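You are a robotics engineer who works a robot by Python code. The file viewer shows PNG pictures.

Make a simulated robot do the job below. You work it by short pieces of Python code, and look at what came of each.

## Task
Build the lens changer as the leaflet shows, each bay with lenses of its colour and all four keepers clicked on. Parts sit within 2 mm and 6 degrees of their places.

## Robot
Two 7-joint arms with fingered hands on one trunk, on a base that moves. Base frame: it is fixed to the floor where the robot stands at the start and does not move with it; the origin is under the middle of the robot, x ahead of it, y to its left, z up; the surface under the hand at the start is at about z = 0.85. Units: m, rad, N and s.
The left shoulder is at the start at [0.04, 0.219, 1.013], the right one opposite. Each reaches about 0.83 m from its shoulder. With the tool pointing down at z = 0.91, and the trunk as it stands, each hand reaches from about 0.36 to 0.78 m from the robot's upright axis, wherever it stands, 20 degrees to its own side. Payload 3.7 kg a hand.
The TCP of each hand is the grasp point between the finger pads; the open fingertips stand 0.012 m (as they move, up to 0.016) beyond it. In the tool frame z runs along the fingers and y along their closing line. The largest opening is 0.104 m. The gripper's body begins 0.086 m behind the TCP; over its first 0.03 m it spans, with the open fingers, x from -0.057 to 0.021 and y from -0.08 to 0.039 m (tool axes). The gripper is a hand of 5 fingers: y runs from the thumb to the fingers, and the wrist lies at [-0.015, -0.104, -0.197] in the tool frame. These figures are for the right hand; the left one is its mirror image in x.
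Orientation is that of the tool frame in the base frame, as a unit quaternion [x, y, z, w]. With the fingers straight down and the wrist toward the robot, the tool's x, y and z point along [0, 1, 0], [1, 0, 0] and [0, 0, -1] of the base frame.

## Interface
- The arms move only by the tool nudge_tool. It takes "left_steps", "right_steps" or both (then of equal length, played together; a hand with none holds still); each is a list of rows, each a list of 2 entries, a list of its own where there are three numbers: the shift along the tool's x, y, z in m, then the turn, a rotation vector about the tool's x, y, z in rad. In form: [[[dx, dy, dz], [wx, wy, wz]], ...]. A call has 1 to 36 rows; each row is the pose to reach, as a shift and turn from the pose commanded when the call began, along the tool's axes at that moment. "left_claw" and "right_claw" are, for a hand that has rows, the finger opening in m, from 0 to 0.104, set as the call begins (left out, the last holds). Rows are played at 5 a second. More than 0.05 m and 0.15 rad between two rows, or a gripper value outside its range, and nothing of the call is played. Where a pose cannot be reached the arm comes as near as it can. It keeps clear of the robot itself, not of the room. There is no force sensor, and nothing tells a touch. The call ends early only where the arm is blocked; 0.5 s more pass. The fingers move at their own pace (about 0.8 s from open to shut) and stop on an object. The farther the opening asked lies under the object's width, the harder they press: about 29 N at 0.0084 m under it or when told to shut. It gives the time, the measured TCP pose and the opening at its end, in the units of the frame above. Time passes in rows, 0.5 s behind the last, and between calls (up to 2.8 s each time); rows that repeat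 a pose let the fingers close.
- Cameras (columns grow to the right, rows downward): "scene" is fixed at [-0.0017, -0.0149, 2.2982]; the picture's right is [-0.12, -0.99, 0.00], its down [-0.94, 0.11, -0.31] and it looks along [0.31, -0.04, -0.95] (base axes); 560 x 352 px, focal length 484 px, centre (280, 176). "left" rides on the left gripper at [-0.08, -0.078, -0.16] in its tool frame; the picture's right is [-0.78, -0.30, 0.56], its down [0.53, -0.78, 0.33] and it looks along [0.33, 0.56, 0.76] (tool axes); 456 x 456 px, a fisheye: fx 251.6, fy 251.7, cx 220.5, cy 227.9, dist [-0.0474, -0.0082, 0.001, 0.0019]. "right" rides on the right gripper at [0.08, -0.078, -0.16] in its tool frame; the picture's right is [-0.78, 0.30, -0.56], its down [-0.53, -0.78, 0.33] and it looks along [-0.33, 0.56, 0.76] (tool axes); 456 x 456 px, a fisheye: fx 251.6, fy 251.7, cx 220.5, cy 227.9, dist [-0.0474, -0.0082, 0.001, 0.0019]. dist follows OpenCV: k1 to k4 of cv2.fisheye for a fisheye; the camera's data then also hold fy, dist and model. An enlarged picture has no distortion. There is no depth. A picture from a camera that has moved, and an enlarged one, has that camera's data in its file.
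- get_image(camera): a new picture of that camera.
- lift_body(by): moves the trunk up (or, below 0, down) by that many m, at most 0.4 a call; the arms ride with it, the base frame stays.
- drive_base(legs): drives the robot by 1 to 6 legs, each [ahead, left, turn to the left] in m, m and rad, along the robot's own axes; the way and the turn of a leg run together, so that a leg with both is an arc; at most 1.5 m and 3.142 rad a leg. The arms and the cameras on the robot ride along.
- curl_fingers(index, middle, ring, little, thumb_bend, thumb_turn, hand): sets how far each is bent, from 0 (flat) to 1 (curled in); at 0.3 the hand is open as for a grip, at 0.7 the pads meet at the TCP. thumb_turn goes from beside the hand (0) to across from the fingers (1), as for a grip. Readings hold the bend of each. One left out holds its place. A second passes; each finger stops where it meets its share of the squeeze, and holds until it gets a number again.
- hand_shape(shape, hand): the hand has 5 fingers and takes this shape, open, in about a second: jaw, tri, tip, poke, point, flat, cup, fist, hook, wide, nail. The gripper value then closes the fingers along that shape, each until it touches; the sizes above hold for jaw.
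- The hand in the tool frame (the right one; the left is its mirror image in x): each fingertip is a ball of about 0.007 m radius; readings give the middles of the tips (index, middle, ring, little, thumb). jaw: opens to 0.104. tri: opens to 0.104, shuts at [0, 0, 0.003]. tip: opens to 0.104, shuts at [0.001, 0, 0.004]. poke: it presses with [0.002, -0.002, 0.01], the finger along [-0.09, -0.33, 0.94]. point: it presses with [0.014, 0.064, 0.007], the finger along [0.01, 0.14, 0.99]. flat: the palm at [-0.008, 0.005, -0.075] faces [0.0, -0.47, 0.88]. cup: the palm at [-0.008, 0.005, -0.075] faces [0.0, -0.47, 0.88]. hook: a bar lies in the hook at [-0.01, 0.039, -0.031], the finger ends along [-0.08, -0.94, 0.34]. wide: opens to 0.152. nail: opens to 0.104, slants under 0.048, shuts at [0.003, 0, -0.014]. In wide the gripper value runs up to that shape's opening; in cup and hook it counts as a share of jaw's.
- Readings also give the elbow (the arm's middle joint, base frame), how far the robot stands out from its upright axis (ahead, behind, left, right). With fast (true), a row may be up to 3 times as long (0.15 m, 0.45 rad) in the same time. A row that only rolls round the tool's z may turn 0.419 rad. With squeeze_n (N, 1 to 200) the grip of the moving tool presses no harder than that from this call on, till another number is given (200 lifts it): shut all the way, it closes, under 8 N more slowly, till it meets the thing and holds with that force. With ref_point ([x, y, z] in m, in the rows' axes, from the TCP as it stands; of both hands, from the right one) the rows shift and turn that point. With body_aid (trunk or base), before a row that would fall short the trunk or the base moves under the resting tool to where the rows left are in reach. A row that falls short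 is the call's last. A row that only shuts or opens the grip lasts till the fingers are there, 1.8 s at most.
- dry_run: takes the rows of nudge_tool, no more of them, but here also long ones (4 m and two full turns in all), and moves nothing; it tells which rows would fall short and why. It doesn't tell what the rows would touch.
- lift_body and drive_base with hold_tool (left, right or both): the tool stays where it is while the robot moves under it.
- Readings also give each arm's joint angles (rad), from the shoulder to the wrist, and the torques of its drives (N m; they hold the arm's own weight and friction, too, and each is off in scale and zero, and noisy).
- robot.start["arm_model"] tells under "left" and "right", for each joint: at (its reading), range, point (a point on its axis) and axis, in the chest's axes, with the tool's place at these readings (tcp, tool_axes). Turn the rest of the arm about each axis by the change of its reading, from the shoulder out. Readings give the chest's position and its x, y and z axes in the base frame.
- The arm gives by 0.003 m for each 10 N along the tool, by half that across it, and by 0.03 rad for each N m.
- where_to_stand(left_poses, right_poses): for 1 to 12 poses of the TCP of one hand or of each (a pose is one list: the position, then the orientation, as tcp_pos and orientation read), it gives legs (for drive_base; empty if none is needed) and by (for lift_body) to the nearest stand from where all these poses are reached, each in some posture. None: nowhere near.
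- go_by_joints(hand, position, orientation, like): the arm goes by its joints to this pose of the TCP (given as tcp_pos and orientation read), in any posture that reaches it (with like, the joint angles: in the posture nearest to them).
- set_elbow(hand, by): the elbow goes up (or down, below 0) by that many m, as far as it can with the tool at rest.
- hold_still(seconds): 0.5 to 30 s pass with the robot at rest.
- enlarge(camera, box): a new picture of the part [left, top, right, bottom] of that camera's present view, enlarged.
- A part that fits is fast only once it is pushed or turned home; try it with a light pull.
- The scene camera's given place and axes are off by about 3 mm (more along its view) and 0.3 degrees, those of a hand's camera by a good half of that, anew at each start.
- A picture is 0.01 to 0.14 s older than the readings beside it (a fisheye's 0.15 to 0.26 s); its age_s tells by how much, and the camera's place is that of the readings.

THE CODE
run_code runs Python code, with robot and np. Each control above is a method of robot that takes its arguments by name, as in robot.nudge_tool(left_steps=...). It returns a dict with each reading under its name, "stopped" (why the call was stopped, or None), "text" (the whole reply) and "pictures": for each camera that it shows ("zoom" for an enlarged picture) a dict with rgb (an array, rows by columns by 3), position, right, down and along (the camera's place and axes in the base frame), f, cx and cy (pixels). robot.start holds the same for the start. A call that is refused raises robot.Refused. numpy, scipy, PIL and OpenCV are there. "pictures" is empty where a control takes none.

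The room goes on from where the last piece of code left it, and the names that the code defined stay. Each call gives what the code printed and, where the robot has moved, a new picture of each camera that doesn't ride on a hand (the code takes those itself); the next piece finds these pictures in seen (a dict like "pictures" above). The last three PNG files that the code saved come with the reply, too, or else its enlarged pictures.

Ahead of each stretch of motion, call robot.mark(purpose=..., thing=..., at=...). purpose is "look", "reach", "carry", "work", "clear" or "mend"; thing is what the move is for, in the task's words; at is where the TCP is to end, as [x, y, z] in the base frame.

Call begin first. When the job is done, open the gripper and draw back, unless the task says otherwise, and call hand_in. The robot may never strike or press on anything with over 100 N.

Request:
begin()

```text
The code runs in /workdir/runs/start0.
t: 0.0
left_tcp_pos: [0.424, -0.0468, 1.0806]
left_orientation: [0.707, 0.707, 0.0, -0.001]
left_finger_gap: 0.1036
left_shape: jaw
left_bend: [0.3, 0.3, 0.3, 0.3, 0.3, 0.97]
left_fingertips: [[-0.0069, 0.0583, 0.0035], [0.0113, 0.0588, 0.0035], [0.0284, 0.0601, 0.0001], [0.0424, 0.0573, -0.0191], [0.0003, -0.0594, 0.0022]]
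left_joint angles: [1.951, 0.084, -1.093, 1.578, 1.281, -2.011, 1.365]
left_joint torques: [13.63, 0.77, 4.68, -1.34, -0.58, 0.24, -0.22]
left_elbow: [0.3308, 0.2277, 1.1387]
right_tcp_pos: [0.3247, -0.3271, 1.1754]
right_orientation: [0.707, 0.707, 0.0, 0.0]
right_finger_gap: 0.1034
right_shape: jaw
right_bend: [0.3, 0.3, 0.3, 0.3, 0.3, 0.97]
right_fingertips: [[0.0062, 0.0583, 0.0032], [-0.0112, 0.0593, 0.0044], [-0.0283, 0.0586, 0.0003], [-0.0427, 0.0566, -0.0188], [-0.0004, -0.0592, 0.002]]
right_joint angles: [0.239, 2.224, 0.585, 1.759, -0.976, 1.538, -2.644]
right_joint torques: [4.5, 7.99, 4.42, -4.39, -0.31, -0.65, -0.08]
right_elbow: [0.009, -0.4615, 1.2125]
trunk travel left (down, up): [-0.25, 0.221]
robot x, y, heading: [0.0006, 0.0049, 0.003]
stands out: [0.499, 0.419, 0.291, 0.545]
chest position: [-0.0003, -0.0019, 1.0117]
chest axes: [[1.0, 0.0, -0.0004], [0.0, 1.0, 0.0017], [0.0004, -0.0017, 1.0]]
at 0 s; pictures: scene
```

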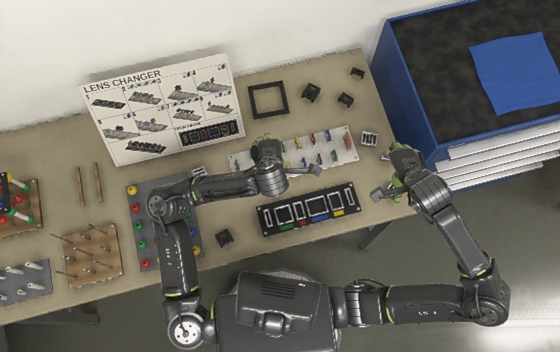

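```python
from PIL import Image
import os
print(os.getcwd())
print(robot.start.keys())
def save(p,name):
    Image.fromarray(p['rgb']).save(name)
def enl(cam,box,name):
    r=robot.enlarge(camera=cam,box=box)
    p=r['pictures']['zoom']
    save(p,name)
    print(name,p['rgb'].shape,{k:v for k,v in p.items() if k!='rgb'})
    return p
a=enl('scene',[75,45,255,170],'a.png')
b=enl('scene',[215,115,395,250],'b.png')
c=enl('scene',[235,45,395,160],'c.png')
print(robot.start['arm_model'])
```

```text
/workdir/runs/start0
dict_keys(['stopped', 'text', 't', 'left_tcp_pos', 'left_orientation', 'left_finger_gap', 'left_shape', 'left_bend', 'left_fingertips', 'left_joint angles', 'left_joint torques', 'left_elbow', 'right_tcp_pos', 'right_orientation', 'right_finger_gap', 'right_shape', 'right_bend', 'right_fingertips', 'right_joint angles', 'right_joint torques', 'right_elbow', 'trunk travel left (down, up)', 'robot x, y, heading', 'stands out', 'chest position', 'chest axes', 'pictures', 'arm_model'])
a.png (352, 560, 3) {'position': array([-1.7000e-03, -1.4900e-02,  2.2982e+00]), 'right': array([-0.115 , -0.9934,  0.    ]), 'down': array([-0.9444,  0.1094, -0.3101]), 'along': array([ 0.3081, -0.0357, -0.9507]), 'f': 1361.7, 'cx': 603.8, 'cy': 368.9, 'age_s': 0.024}
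b.png (352, 560, 3) {'position': array([-1.7000e-03, -1.4900e-02,  2.2982e+00]), 'right': array([-0.115 , -0.9934,  0.    ]), 'down': array([-0.9444,  0.1094, -0.3101]), 'along': array([ 0.3081, -0.0357, -0.9507]), 'f': 1260.8, 'cx': 214.8, 'cy': 159.1, 'age_s': 0.024}
c.png (352, 560, 3) {'position': array([-1.7000e-03, -1.4900e-02,  2.2982e+00]), 'right': array([-0.115 , -0.9934,  0.    ]), 'down': array([-0.9444,  0.1094, -0.3101]), 'along': array([ 0.3081, -0.0357, -0.9507]), 'f': 1480.1, 'cx': 172.9, 'cy': 401.0, 'age_s': 0.024}
{'left': {'at': [1.95093, 0.08378, -1.09327, 1.57725, 1.28107, -2.01027, 1.3645], 'range': [[-1.15192, 2.96706], [-0.40143, 2.56563], [-2.56563, 2.56563], [0.03491, 2.51327], [-2.86234, 2.86234], [-2.00713, 2.00713], [-3.00197, 3.00197]], 'point': [[0.0396, 0.1524, 0.0003], [0.0396, 0.2209, 0.0002], [0.1276, 0.2289, 0.0354], [0.331, 0.23, 0.1267], [0.3394, 0.1487, 0.1767], [0.318, -0.0275, 0.2669], [0.3511, -0.0276, 0.223]], 'axis': [[0.0, -1.0, 0.0017], [-0.3714, 0.0016, 0.9285], [-0.9252, -0.0844, -0.37], [0.3656, -0.4594, -0.8095], [0.1077, 0.8847, -0.4535], [-0.7815, -0.2066, -0.5887], [-0.6019, 0.0018, 0.7985]], 'slides': [False, False, False, False, False, False, False], 'tcp': [0.4225, -0.0429, 0.0698], 'tool_axes': [[-0.0003, 1.0, -0.0025], [1.0, 0.0003, 0.0002], [0.0002, -0.0025, -1.0]]}, 'right': {'at': [0.23859, 2.22337, 0.58399, 1.75929, -0.97512, 1.53711, -2.644], 'range': [[-1.15192, 2.96706], [-0.40143, 2.56563], [-2.56563, 2.56563], [0.03491, 2.51327], [-2.86234, 2.86234], [-2.00713, 2.00713], [-3.00197, 3.00197]], 'point': [[0.0396, -0.1489, 0.0009], [0.0396, -0.2174, 0.001], [0.0259, -0.2929, 0.0573], [0.0081, -0.4624, 0.201], [0.0755, -0.4318, 0.2619], [0.2192, -0.3365, 0.3616], [0.2523, -0.3366, 0.3176]], 'axis': [[0.0, -1.0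, 0.0017], [-0.9716, -0.0004, -0.2368], [-0.1438, -0.7935, 0.5913], [-0.6926, 0.5075, 0.5126], [0.7213, 0.4786, 0.5007], [-0.3814, 0.8778, -0.2898], [0.6022, -0.0019, -0.7983]], 'slides': [False, False, False, False, False, False, False], 'tcp': [0.3237, -0.322, 0.1643], 'tool_axes': [[-0.0003, 1.0, -0.0027], [1.0, 0.0003, 0.0005], [0.0005, -0.0027, -1.0]]}}
at 0 s; pictures: a.png, b.png, c.png
```

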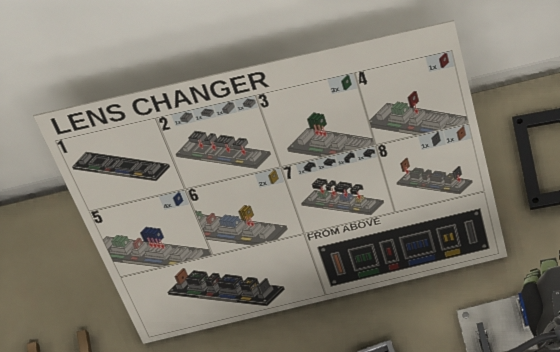

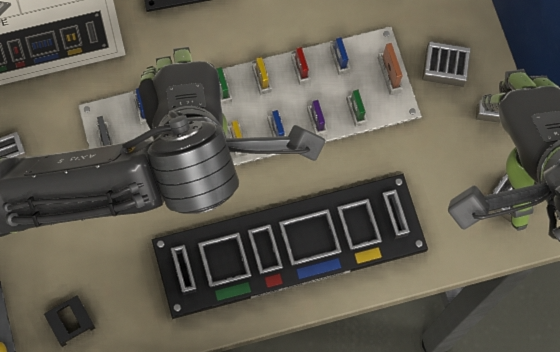

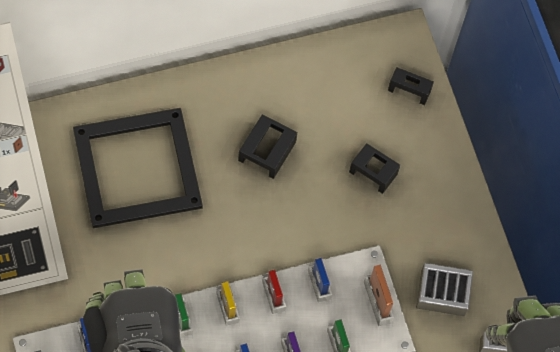

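```python
def enl2(cam,box,name,scale=2):
    r=robot.enlarge(camera=cam,box=box)
    p=r['pictures']['zoom']
    im=Image.fromarray(p['rgb'])
    im=im.resize((im.width*scale,im.height*scale),Image.LANCZOS)
    im.save(name)
    return p
a=enl2('scene',[82,70,172,127],'a.png')
b=enl2('scene',[150,55,240,112],'b.png')
c=enl2('scene',[95,108,185,165],'c.png')
```

```text
at 0 s; pictures: a.png, b.png, c.png
```

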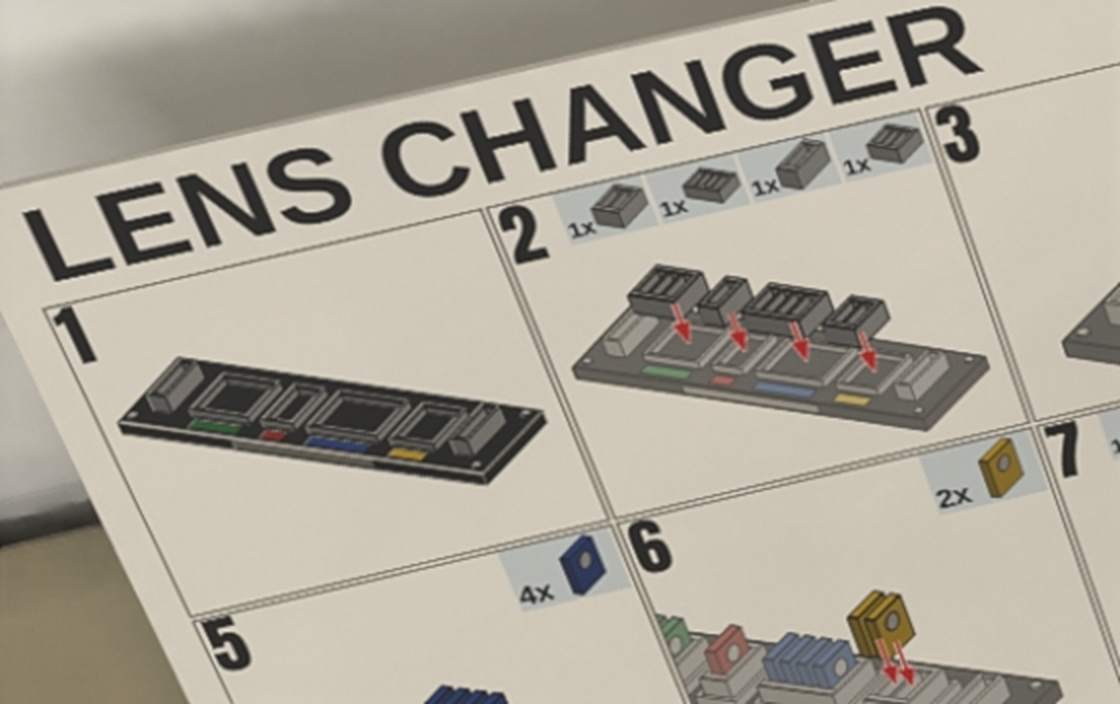

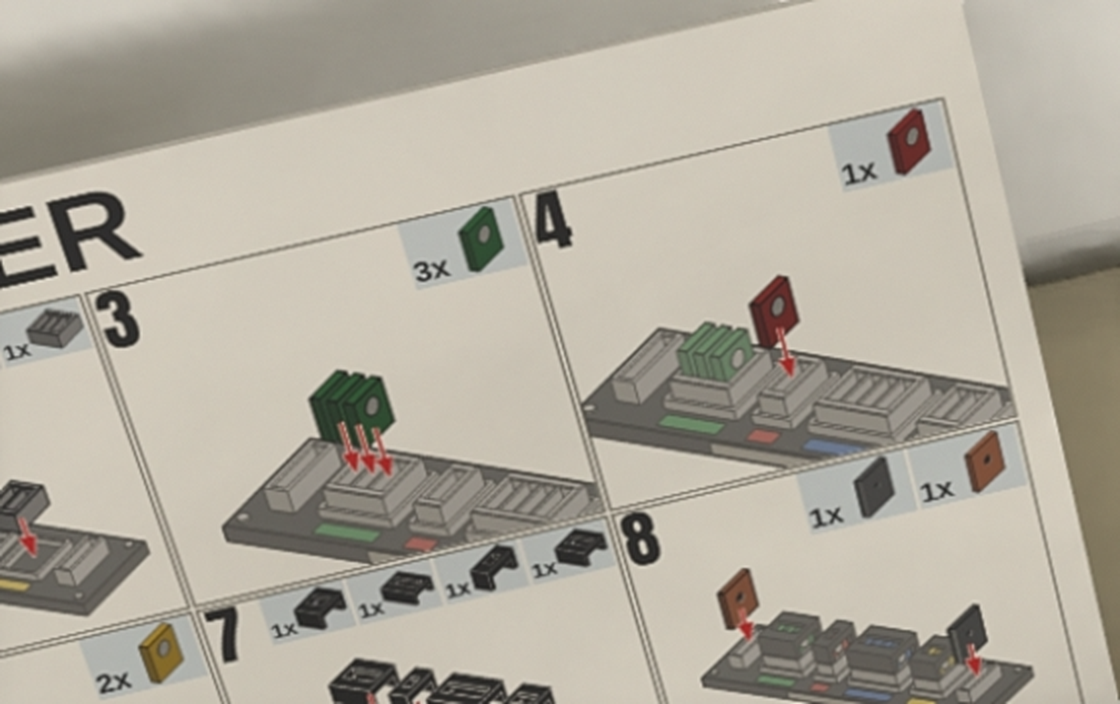

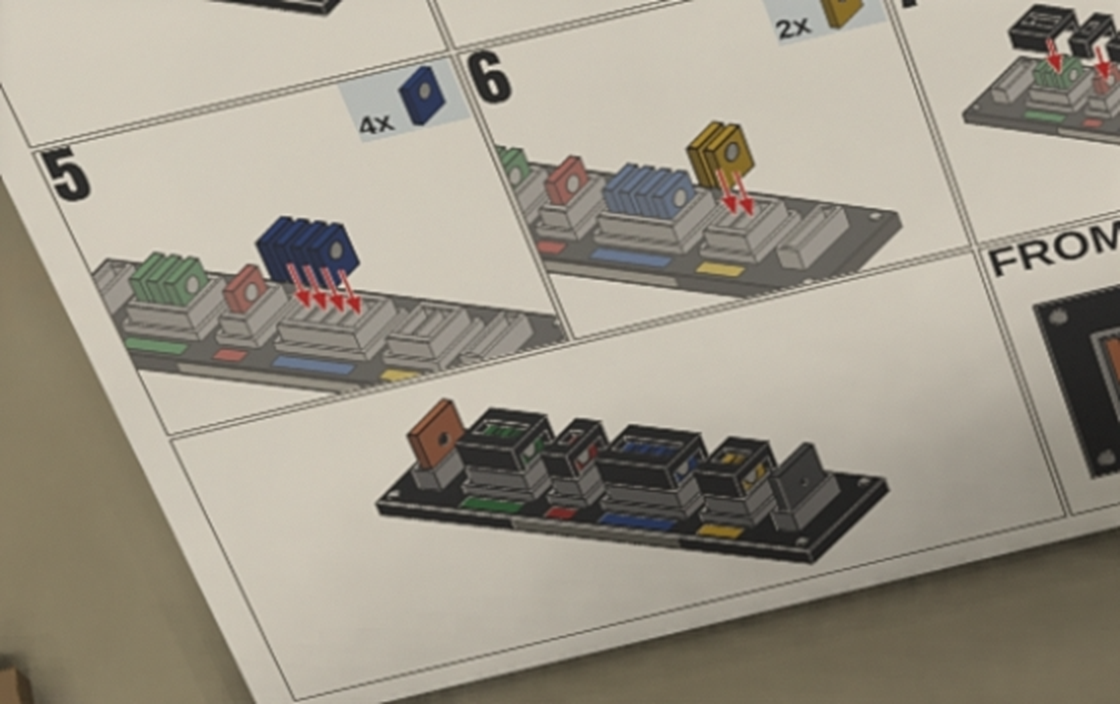

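```python
a=enl2('scene',[160,92,250,149],'a.png')
b=enl2('scene',[255,175,365,243],'b.png')
c=enl2('scene',[285,115,385,178],'c.png')
```

```text
at 0 s; pictures: a.png, b.png, c.png
```

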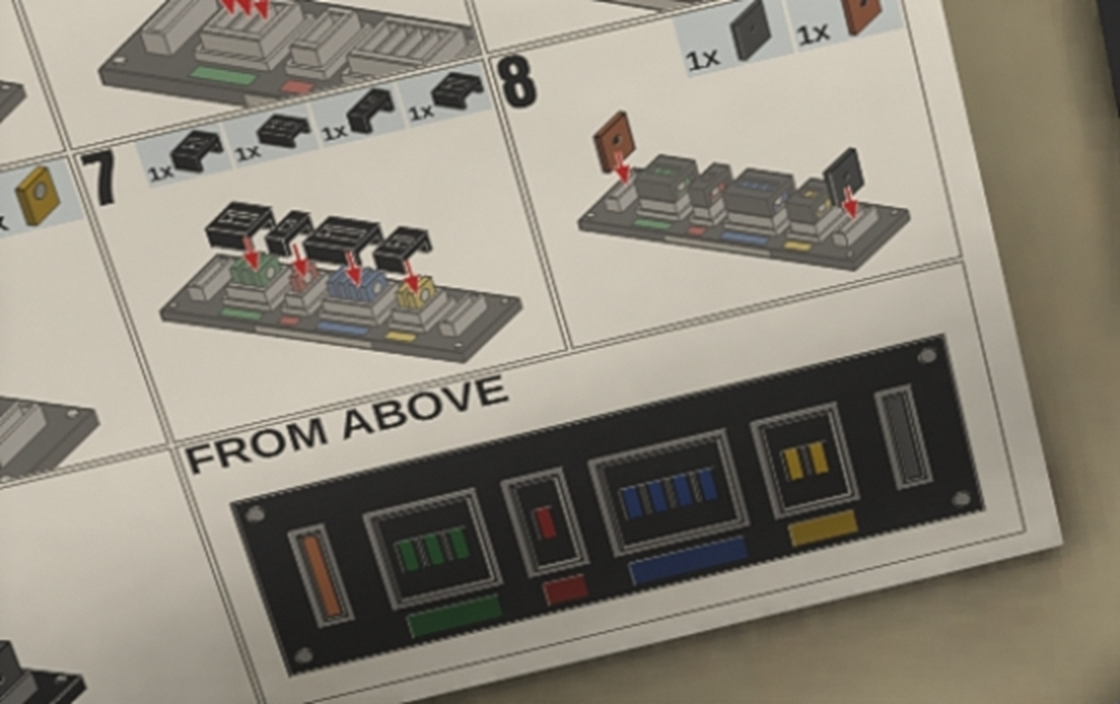

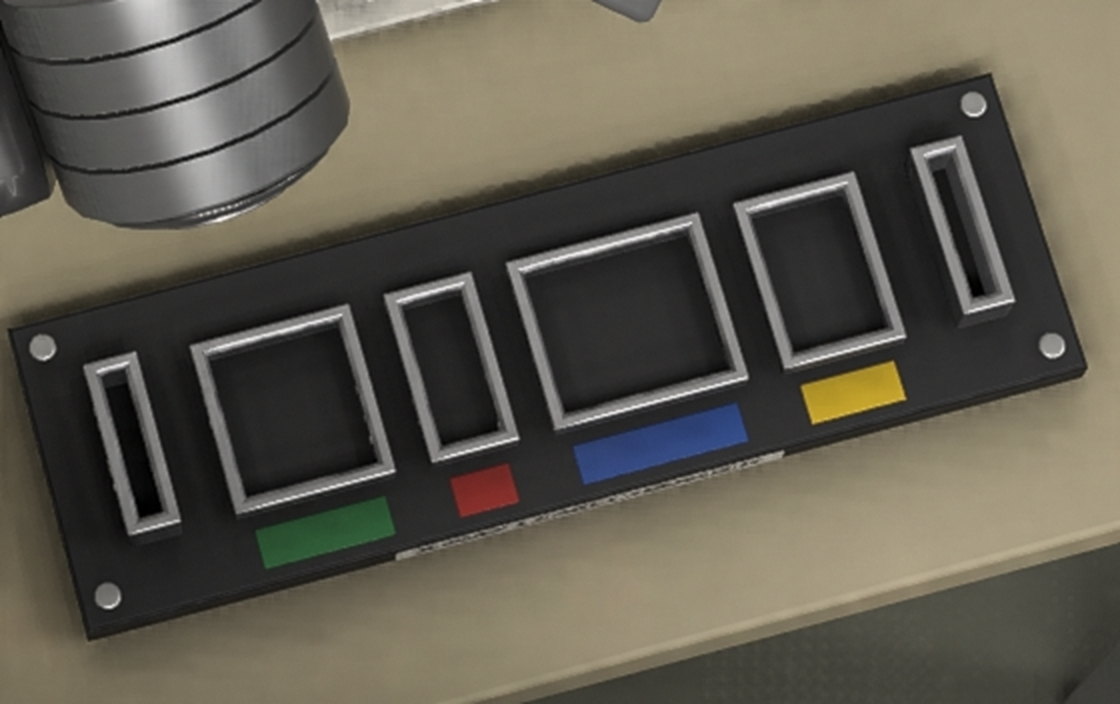

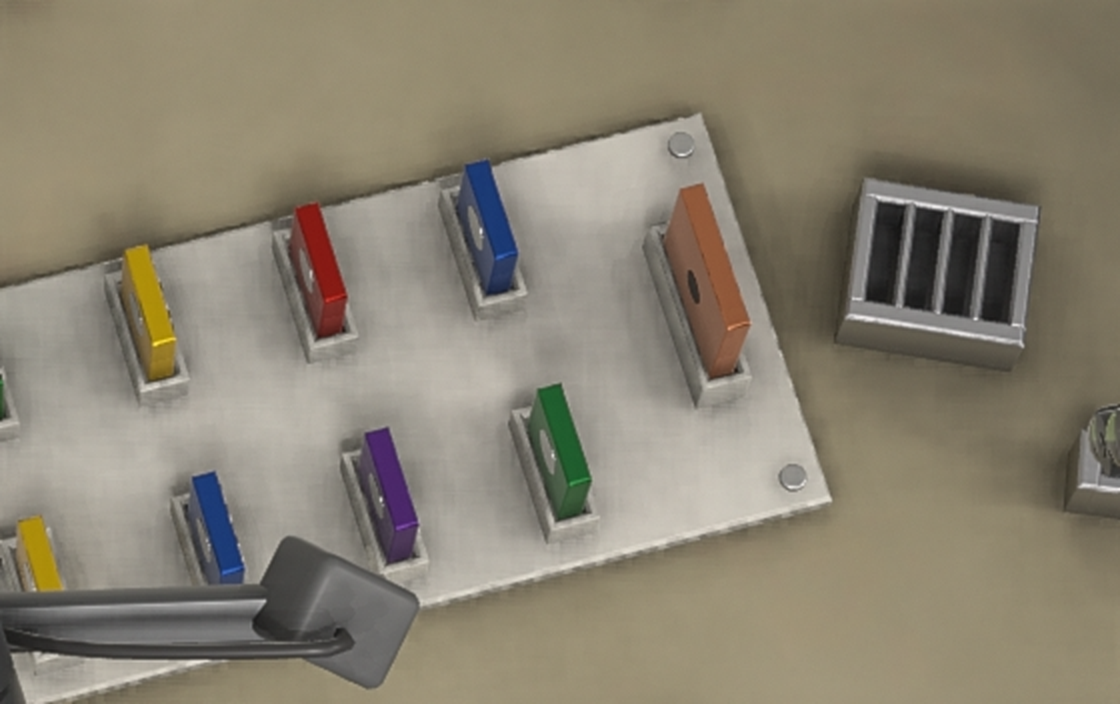

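```python
a=enl2('scene',[170,140,280,250],'a.png')
r=robot.get_image(camera='left'); L0=r['pictures']['left']; Image.fromarray(L0['rgb']).resize((912,912),Image.LANCZOS).save('b.png')
r=robot.get_image(camera='right'); R0=r['pictures']['right']; Image.fromarray(R0['rgb']).resize((912,912),Image.LANCZOS).save('c.png')
print({k:v for k,v in L0.items() if k!='rgb'})
print({k:v for k,v in R0.items() if k!='rgb'})
```

```text
{'position': array([ 0.3467, -0.1254,  1.242 ]), 'right': array([-0.2952, -0.7758, -0.5577]), 'down': array([-0.7772,  0.5345, -0.3321]), 'along': array([ 0.5557,  0.3353, -0.7608]), 'f': 251.6, 'cx': 220.5, 'cy': 227.9, 'fy': 251.7, 'dist': array([-0.0474, -0.0082,  0.001 ,  0.0019]), 'model': 'fisheye', 'age_s': 0.197}
{'position': array([ 0.247 , -0.2442,  1.3344]), 'right': array([ 0.296 , -0.7764,  0.5564]), 'down': array([-0.7773, -0.5343, -0.332 ]), 'along': array([ 0.5551, -0.3342, -0.7617]), 'f': 251.6, 'cx': 220.5, 'cy': 227.9, 'fy': 251.7, 'dist': array([-0.0474, -0.0082,  0.001 ,  0.0019]), 'model': 'fisheye', 'age_s': 0.226}
at 0 s; pictures: a.png, b.png, c.png
```

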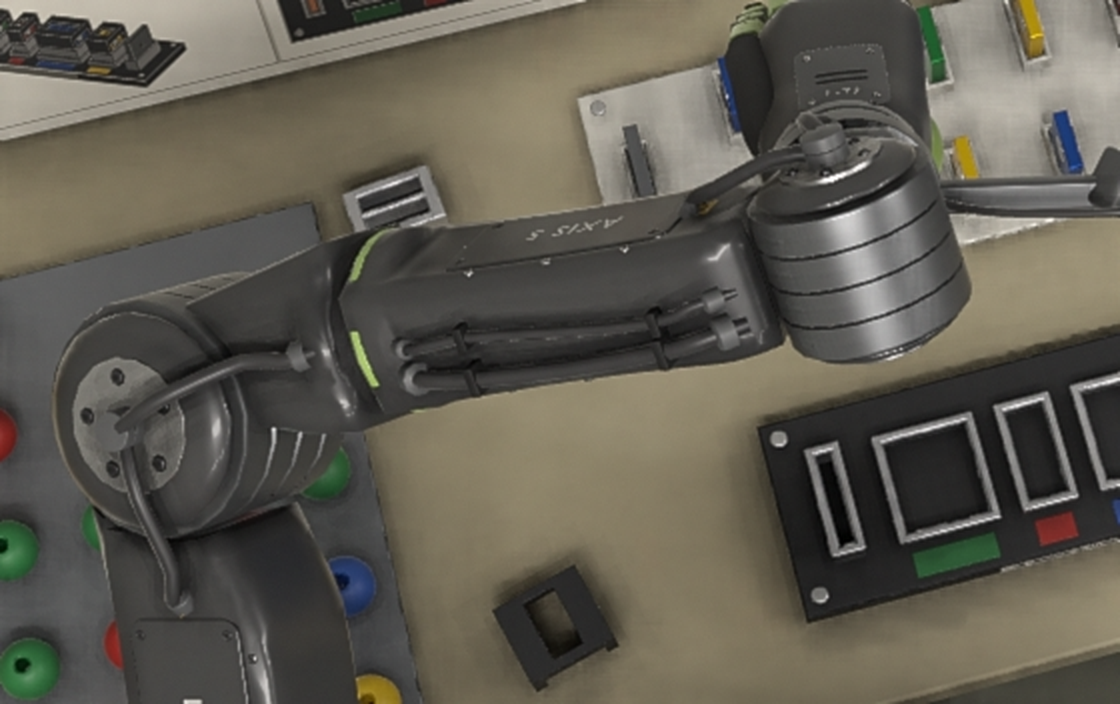

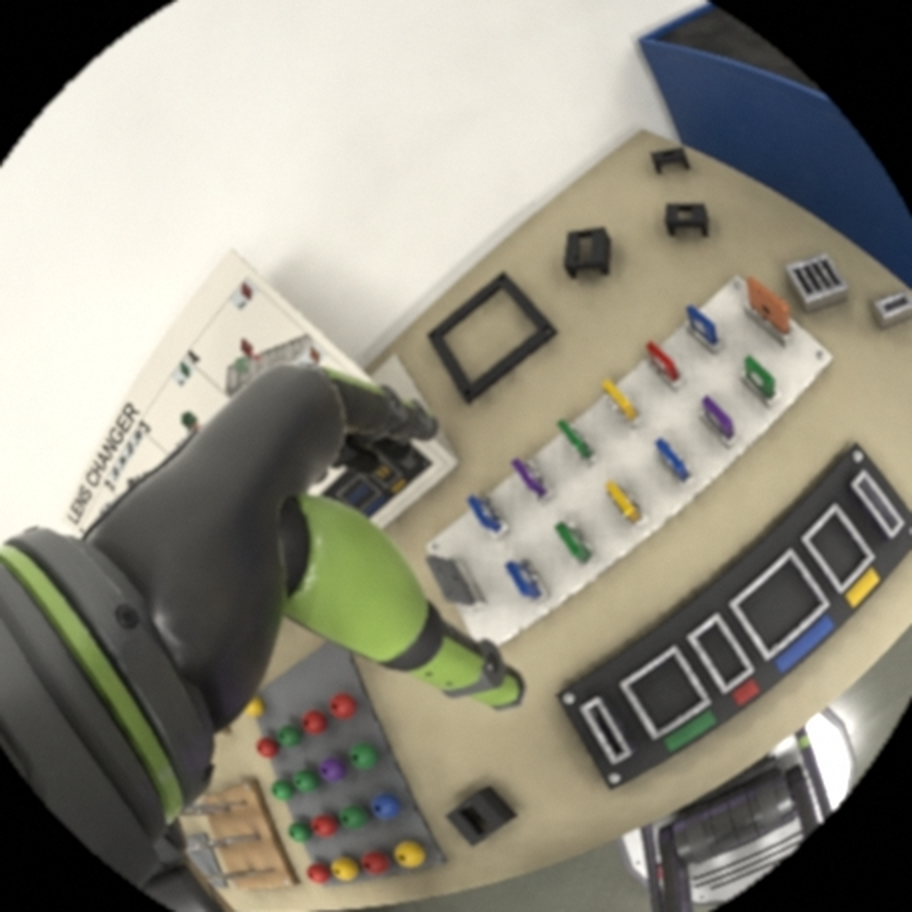

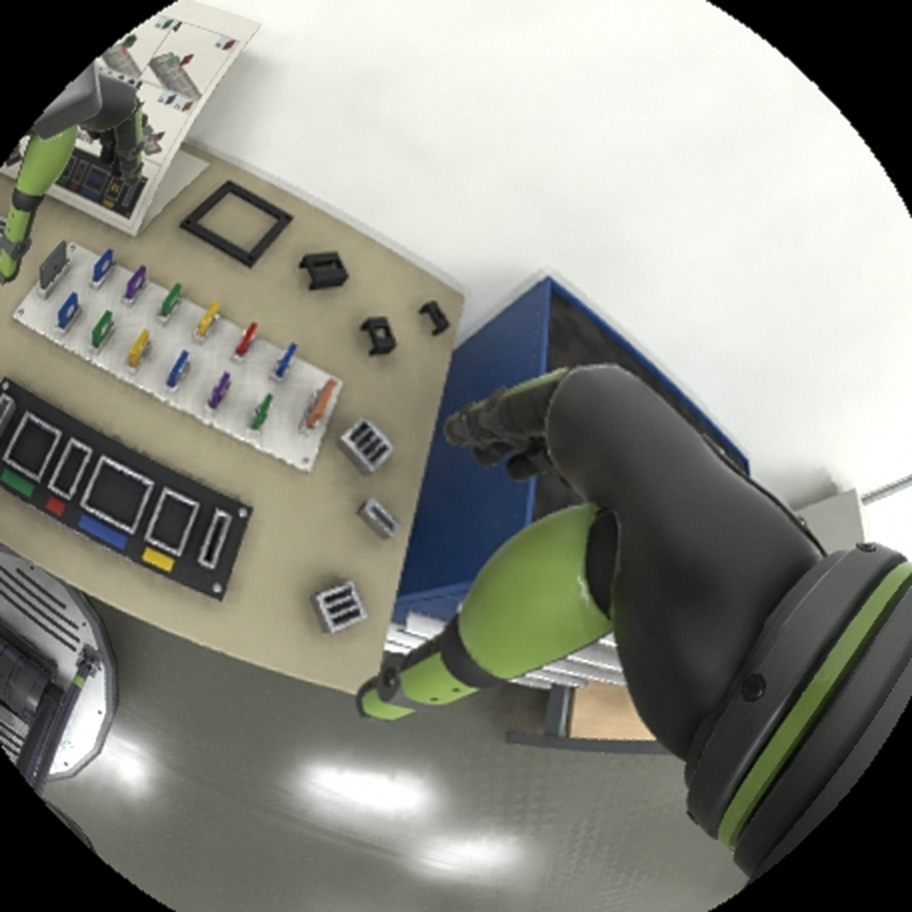

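```python
import pickle, cv2
P={}
def Z(cam,box,key,name=None,scale=2):
    r=robot.enlarge(camera=cam,box=box)
    p=r['pictures']['zoom']; P[key]=p
    if name:
        im=Image.fromarray(p['rgb']); im=im.resize((im.width*scale,im.height*scale),Image.LANCZOS); im.save(name)
    return p
p=Z('left',[270,215,456,401],'L_base','a.png'); print({k:v for k,v in p.items() if k!='rgb'},p['rgb'].shape)
p=Z('right',[0,170,140,310],'R_base','b.png'); print({k:v for k,v in p.items() if k!='rgb'})
p=Z('right',[130,195,260,325],'R_carr','c.png')
```

```text
{'position': array([ 0.3467, -0.1254,  1.242 ]), 'right': array([-0.2952, -0.7758, -0.5577]), 'down': array([-0.7772,  0.5345, -0.3321]), 'along': array([ 0.5557,  0.3353, -0.7608]), 'f': 204.7, 'cx': 16.8, 'cy': 16.8, 'age_s': 0.197} (456, 456, 3)
{'position': array([ 0.247 , -0.2442,  1.3344]), 'right': array([ 0.296 , -0.7764,  0.5564]), 'down': array([-0.7773, -0.5343, -0.332 ]), 'along': array([ 0.5551, -0.3342, -0.7617]), 'f': 421.9, 'cx': 596.5, 'cy': 191.9, 'age_s': 0.226}
at 0 s; pictures: a.png, b.png, c.png
```

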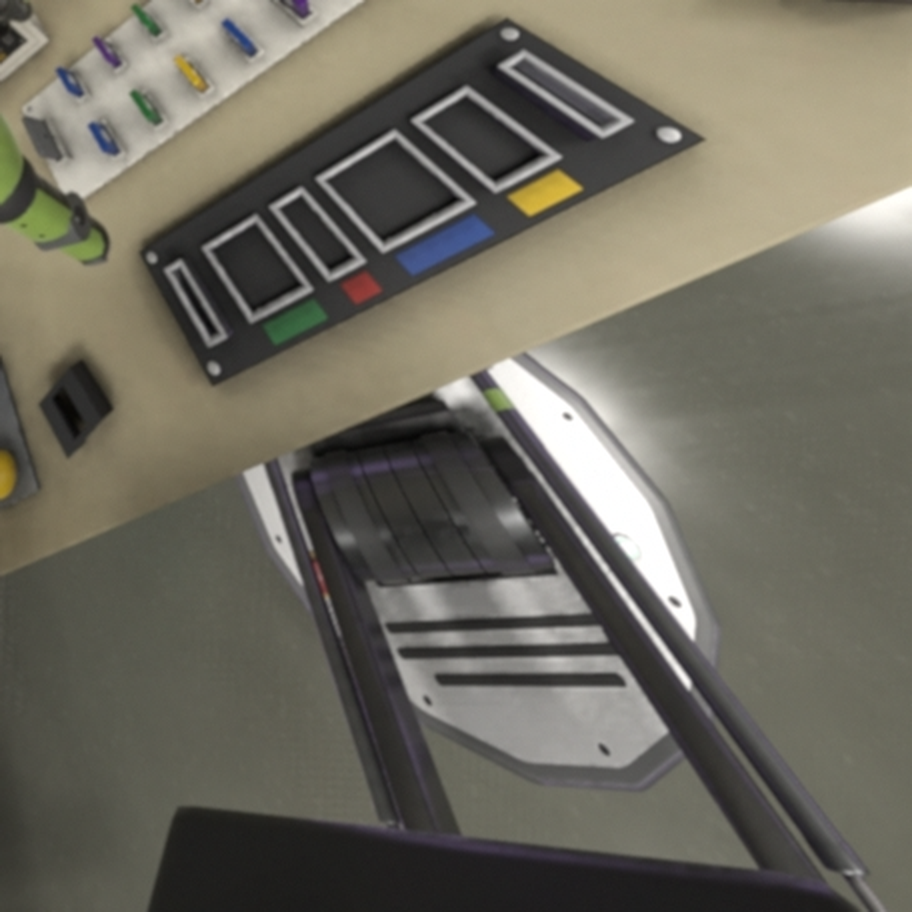

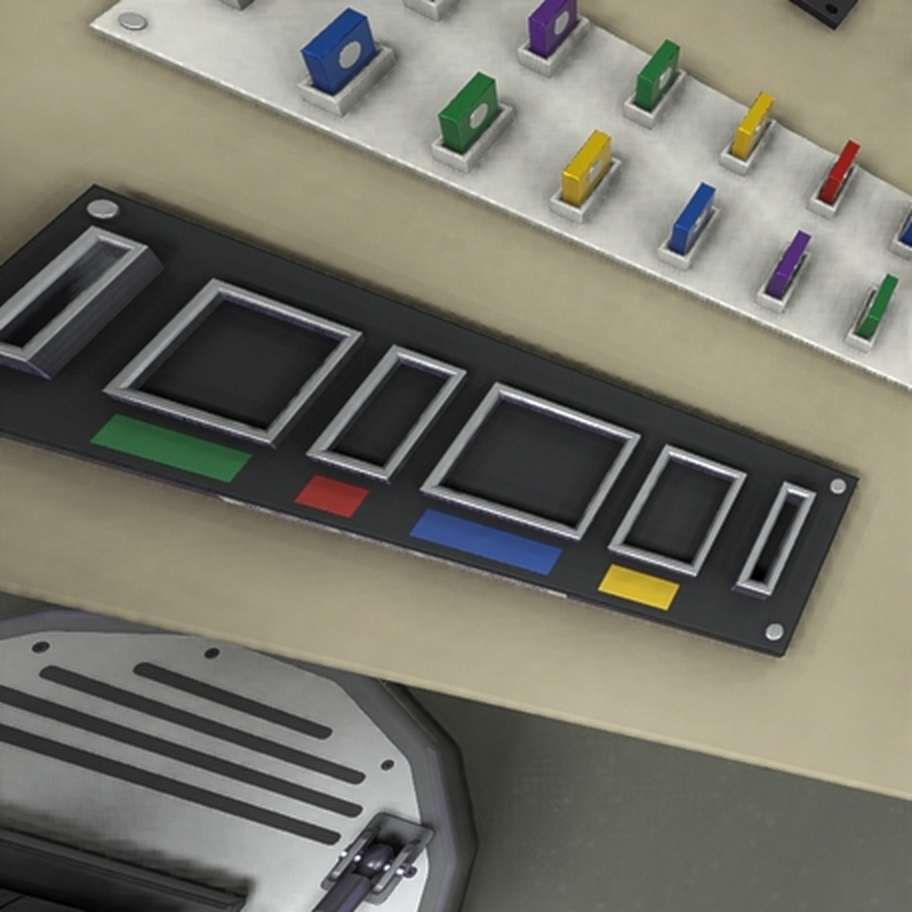

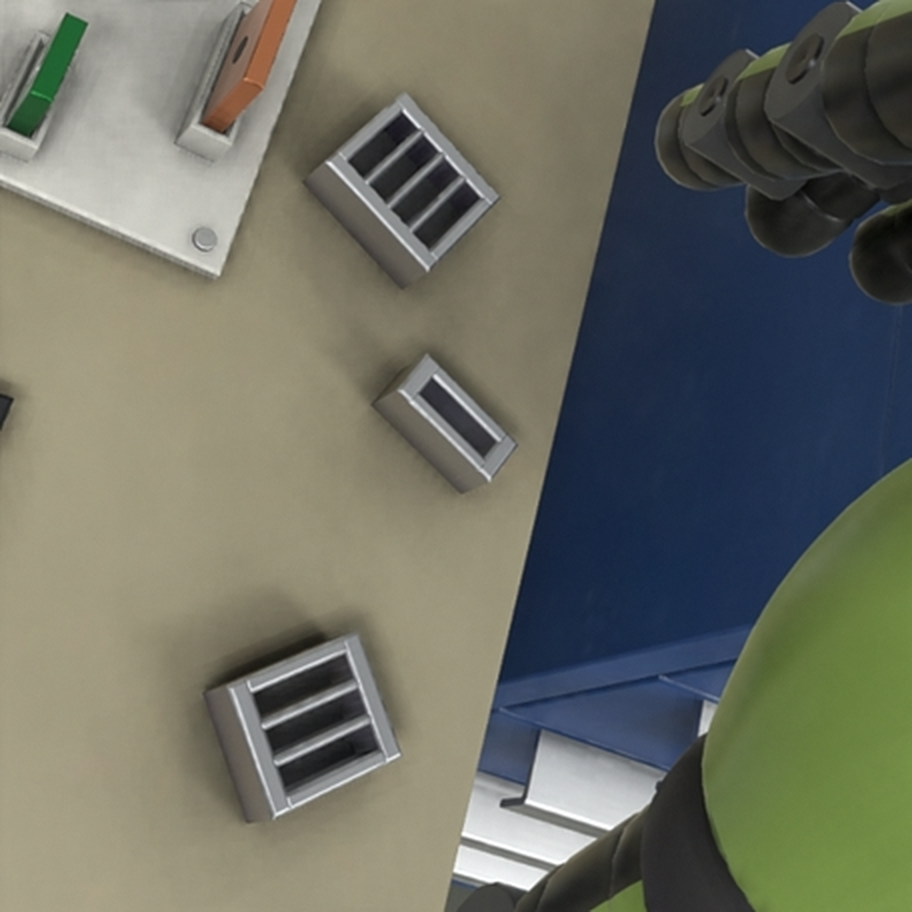

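```python
from scipy.spatial.transform import Rotation as Rot
from scipy.optimize import least_squares
from PIL import ImageDraw
def camR(p):
    M=np.array([p['right'],p['down'],p['along']],float)
    u,s,vt=np.linalg.svd(M); return u@vt
def proj(p,X):
    X=np.atleast_2d(X); c=(X-p['position'])@camR(p).T
    if p.get('model')=='fisheye':
        r=np.hypot(c[:,0],c[:,1]); th=np.arctan2(r,c[:,2]); k=p['dist']
        td=th*(1+k[0]*th**2+k[1]*th**4+k[2]*th**6+k[3]*th**8)
        s=td/np.maximum(r,1e-12)
        return np.c_[p['f']*c[:,0]*s+p['cx'],p['fy']*c[:,1]*s+p['cy']]
    return np.c_[p['f']*c[:,0]/c[:,2]+p['cx'],p['f']*c[:,1]/c[:,2]+p['cy']]
def ray(p,uv):
    u,v=uv
    if p.get('model')=='fisheye':
        x=(u-p['cx'])/p['f']; y=(v-p['cy'])/p['fy']; td=np.hypot(x,y); th=td; k=p['dist']
        for _ in range(20): th=td/(1+k[0]*th**2+k[1]*th**4+k[2]*th**6+k[3]*th**8)
        d=np.array([x/td*np.sin(th),y/td*np.sin(th),np.cos(th)])
    else:
        d=np.array([(u-p['cx'])/p['f'],(v-p['cy'])/p['f'],1.])
    d=camR(p).T@d; return d/np.linalg.norm(d)
def onz(p,uv,z):
    d=ray(p,uv); o=np.array(p['position']); return o+d*(z-o[2])/d[2]
def tri(obs):
    A=np.zeros((3,3)); b=np.zeros(3)
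    for p,uv in obs:
        d=ray(p,uv); M=np.eye(3)-np.outer(d,d); A+=M; b+=M@p['position']
    X=np.linalg.solve(A,b)
    res=[np.linalg.norm(np.cross(X-p['position'],ray(p,uv))) for p,uv in obs]
    return X,np.round(np.array(res)*1000,1)
S0=robot.start['pictures']['scene']
Sb=Z('scene',[255,175,365,243],'S_base')
Lb=P['L_base'];Rb=P['R_base']
h=lambda u,v:(u/2,v/2)
print(tri([(Sb,h(973,104)),(Lb,h(510,34)),(Rb,h(838,486))]))
print(tri([(Sb,h(1052,346)),(Lb,h(669,134)),(Rb,h(774,632))]))
print(tri([(Sb,h(42,347)),(Lb,h(152,258)),(Rb,h(102,208))]))
print(tri([(Sb,h(108,596)),(Lb,h(213,369))]))
# label corners
print(tri([(Sb,h(801,385)),(Lb,h(508,197)),(Rb,h(611,565))]))
print(tri([(Sb,h(905,399)),(Lb,h(583,188)),(Rb,h(668,610))]))
print(tri([(Sb,h(265,568)),(Lb,h(276,346)),(Rb,h(91,441))]))
# frame outer corner
print(tri([(Sb,h(506,263)),(Lb,h(316,177)),(Rb,h(496,383))]))
print(tri([(Sb,h(1014,301)),(Lb,h(635,120)),(Rb,h(769,594))]))
```

```text
(array([ 0.40473472, -0.27944489,  0.8623443 ]), array([6.4, 1.7, 4.8]))
(array([ 0.32599275, -0.28947052,  0.86774522]), array([6.4, 2.2, 5.5]))
(array([0.35941759, 0.00690604, 0.88025896]), array([3. , 1.8, 4.8]))
(array([ 0.28651226, -0.00420508,  0.88171885]), array([1.3, 1.3]))
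(array([ 0.3222342 , -0.21230576,  0.87357147]), array([5.8, 3.3, 5.6]))
(array([ 0.31530573, -0.24313279,  0.86949165]), array([5.8, 2.8, 5.2]))
(array([ 0.28677211, -0.05019726,  0.87926196]), array([2.7, 3. , 4.9]))
(array([ 0.36755295, -0.13085357,  0.88362185]), array([4.4, 2.6, 5.5]))
(array([ 0.33719931, -0.27717788,  0.88476716]), array([6.2, 1.9, 5.4]))
at 0 s; pictures: 017_zoom.png
```

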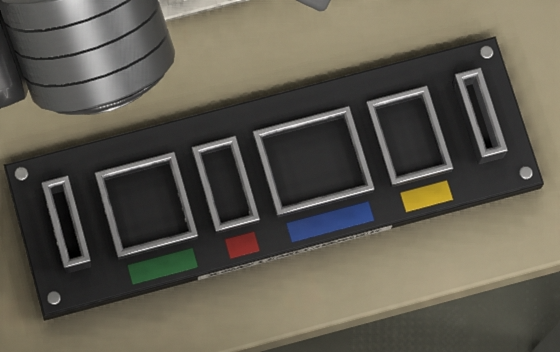

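```python
import time
r=robot.get_image(camera='right'); print(r['text']); print(r.keys())
p=Z('right',[140,115,235,190],'R_keep','a.png')
p=Z('scene',[292,60,372,115],'S_keep','b.png')
p=Z('left',[275,60,370,150],'L_keep','c.png')
print([m for m in dir(robot) if not m.startswith('_')])
```

```text
taken
dict_keys(['stopped', 'text', 'taken', 'pictures'])
['Refused', 'start']
at 0 s; pictures: a.png, b.png, c.png
```

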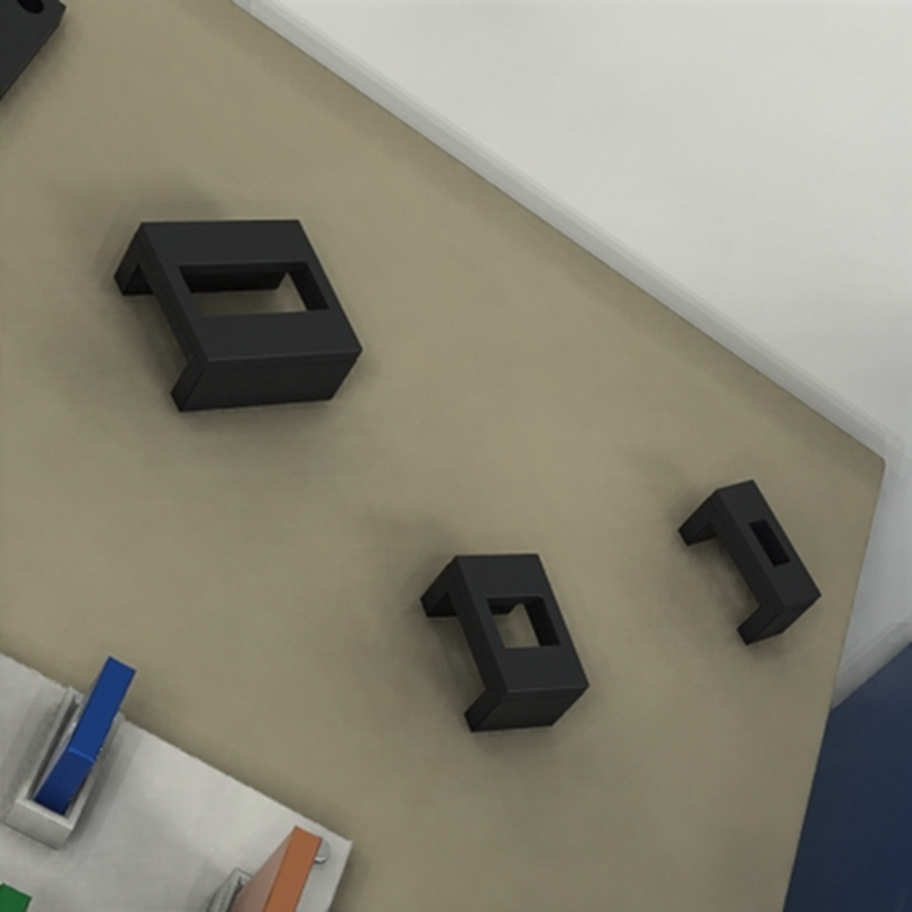

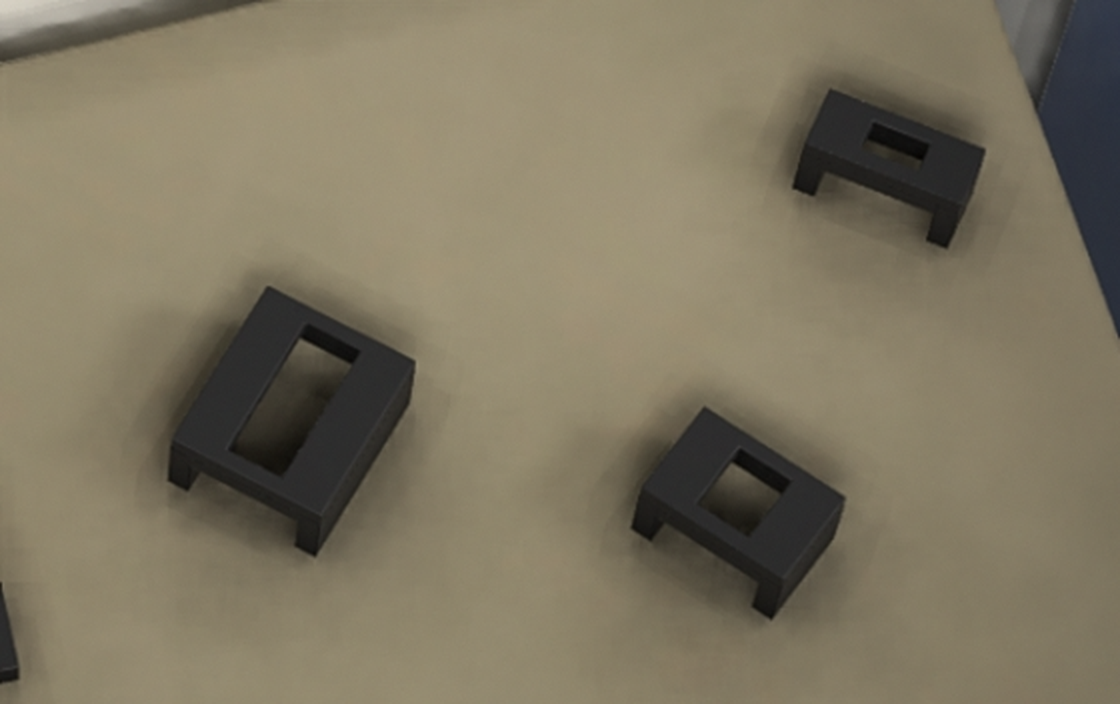

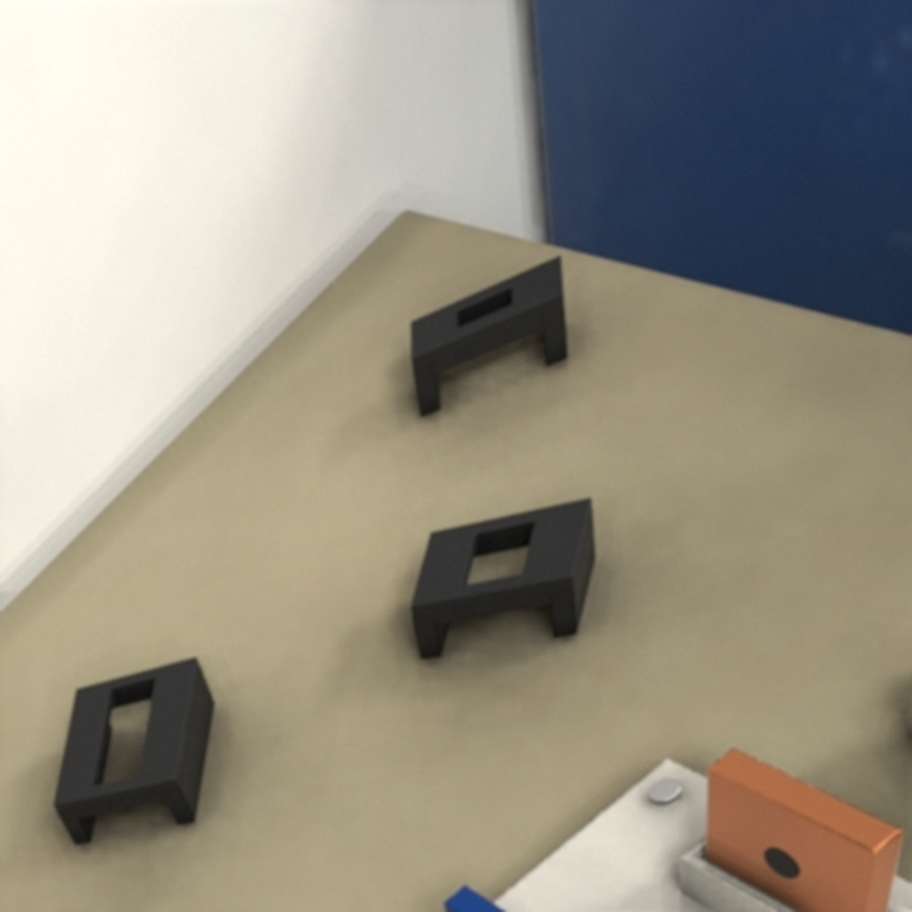

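```python
p=Z('right',[0,110,100,200],'R_rackL','a.png')
p=Z('right',[80,150,180,245],'R_rackR','b.png')
p=Z('left',[205,205,325,325],'L_rackL','c.png')
```

```text
at 0 s; pictures: a.png, b.png, c.png
```

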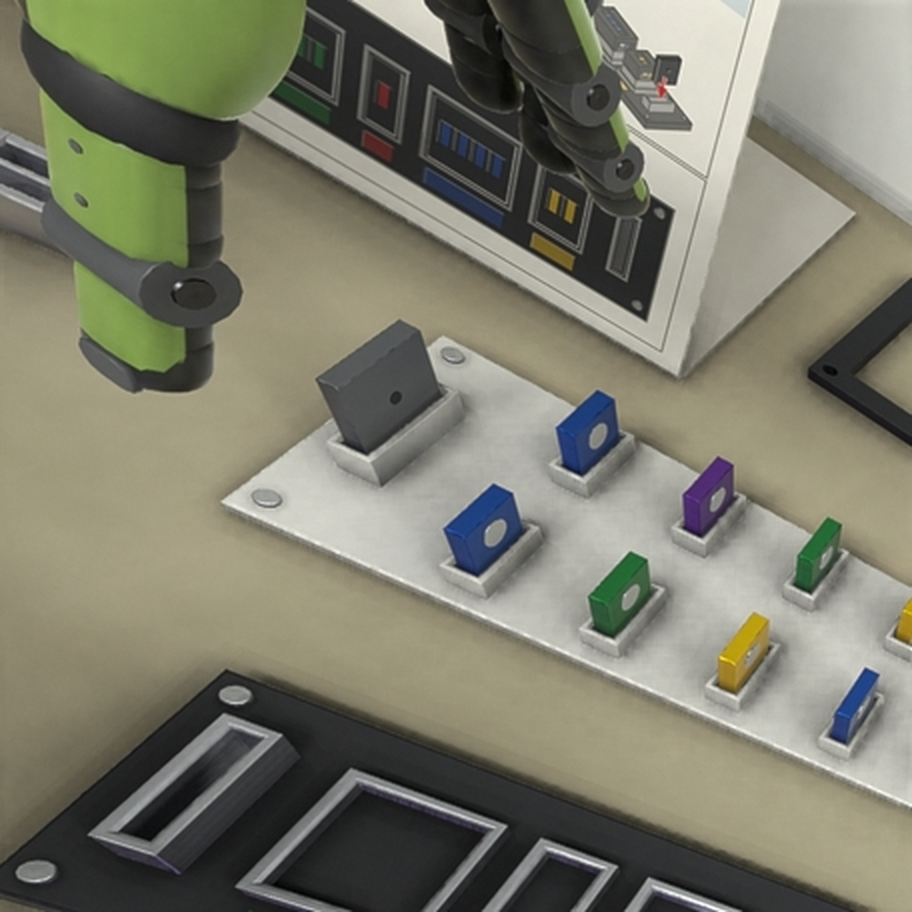

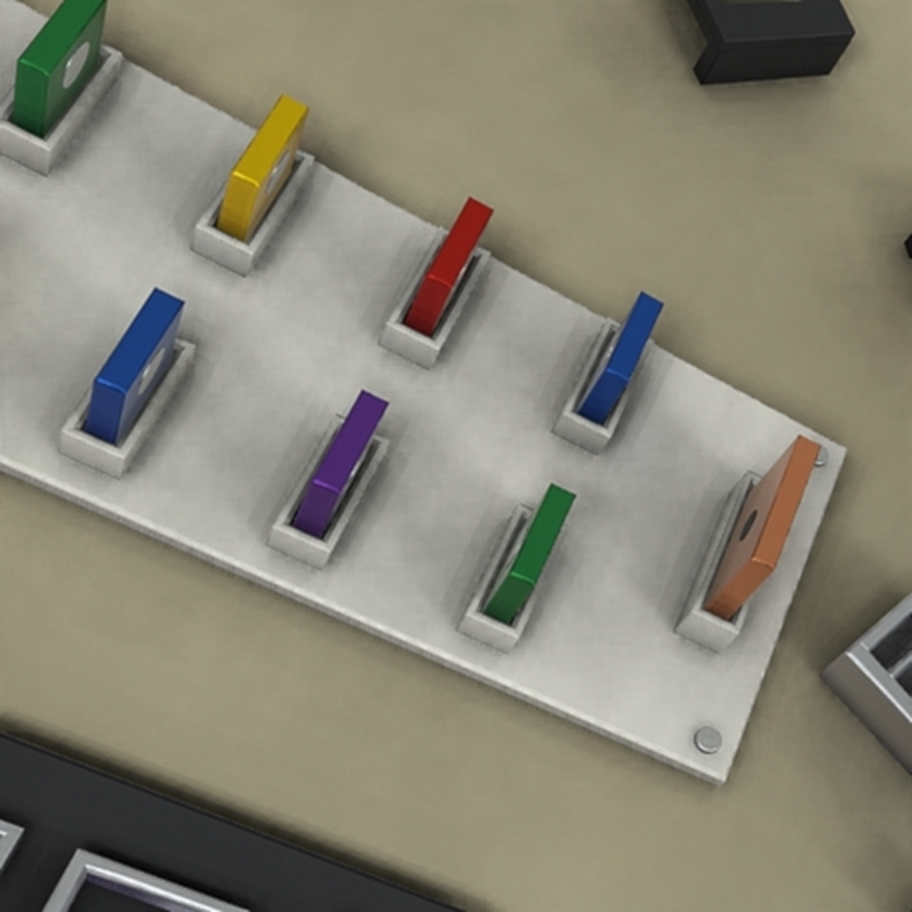

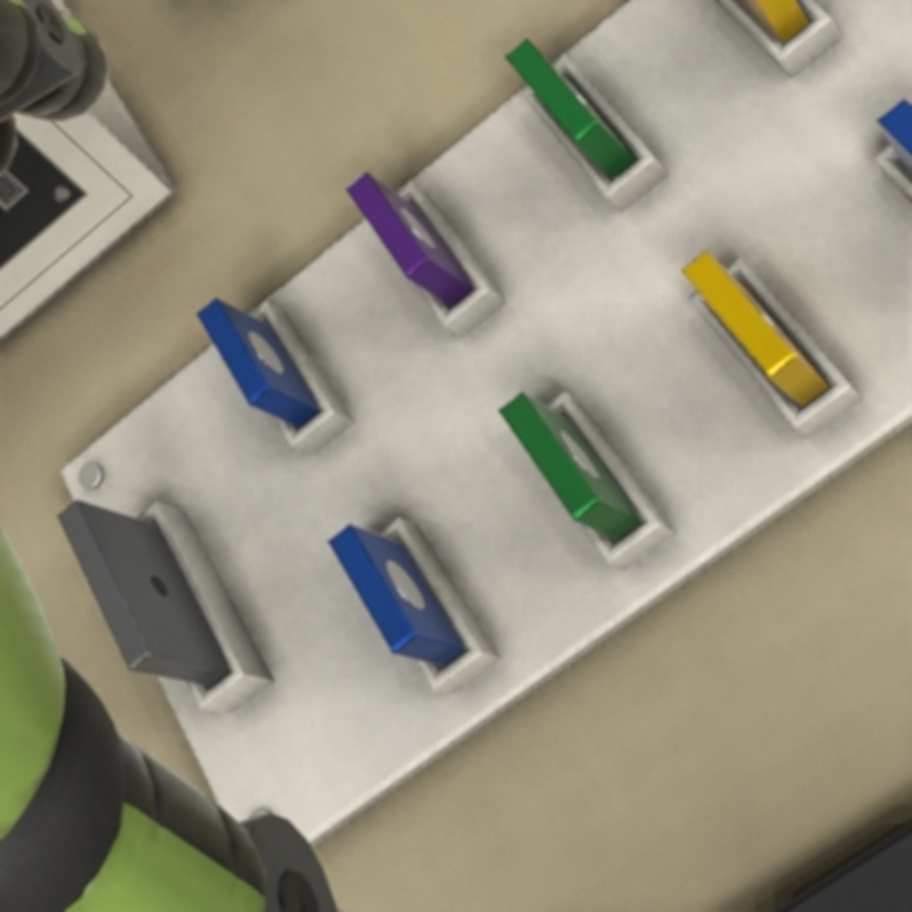

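```python
p=Z('left',[310,115,430,235],'L_rackR','a.png')
p=Z('scene',[300,115,390,172],'S_rackR','b.png')
p=Z('scene',[222,118,312,175],'S_rackL','c.png')
```

```text
at 0 s; pictures: a.png, b.png, c.png
```

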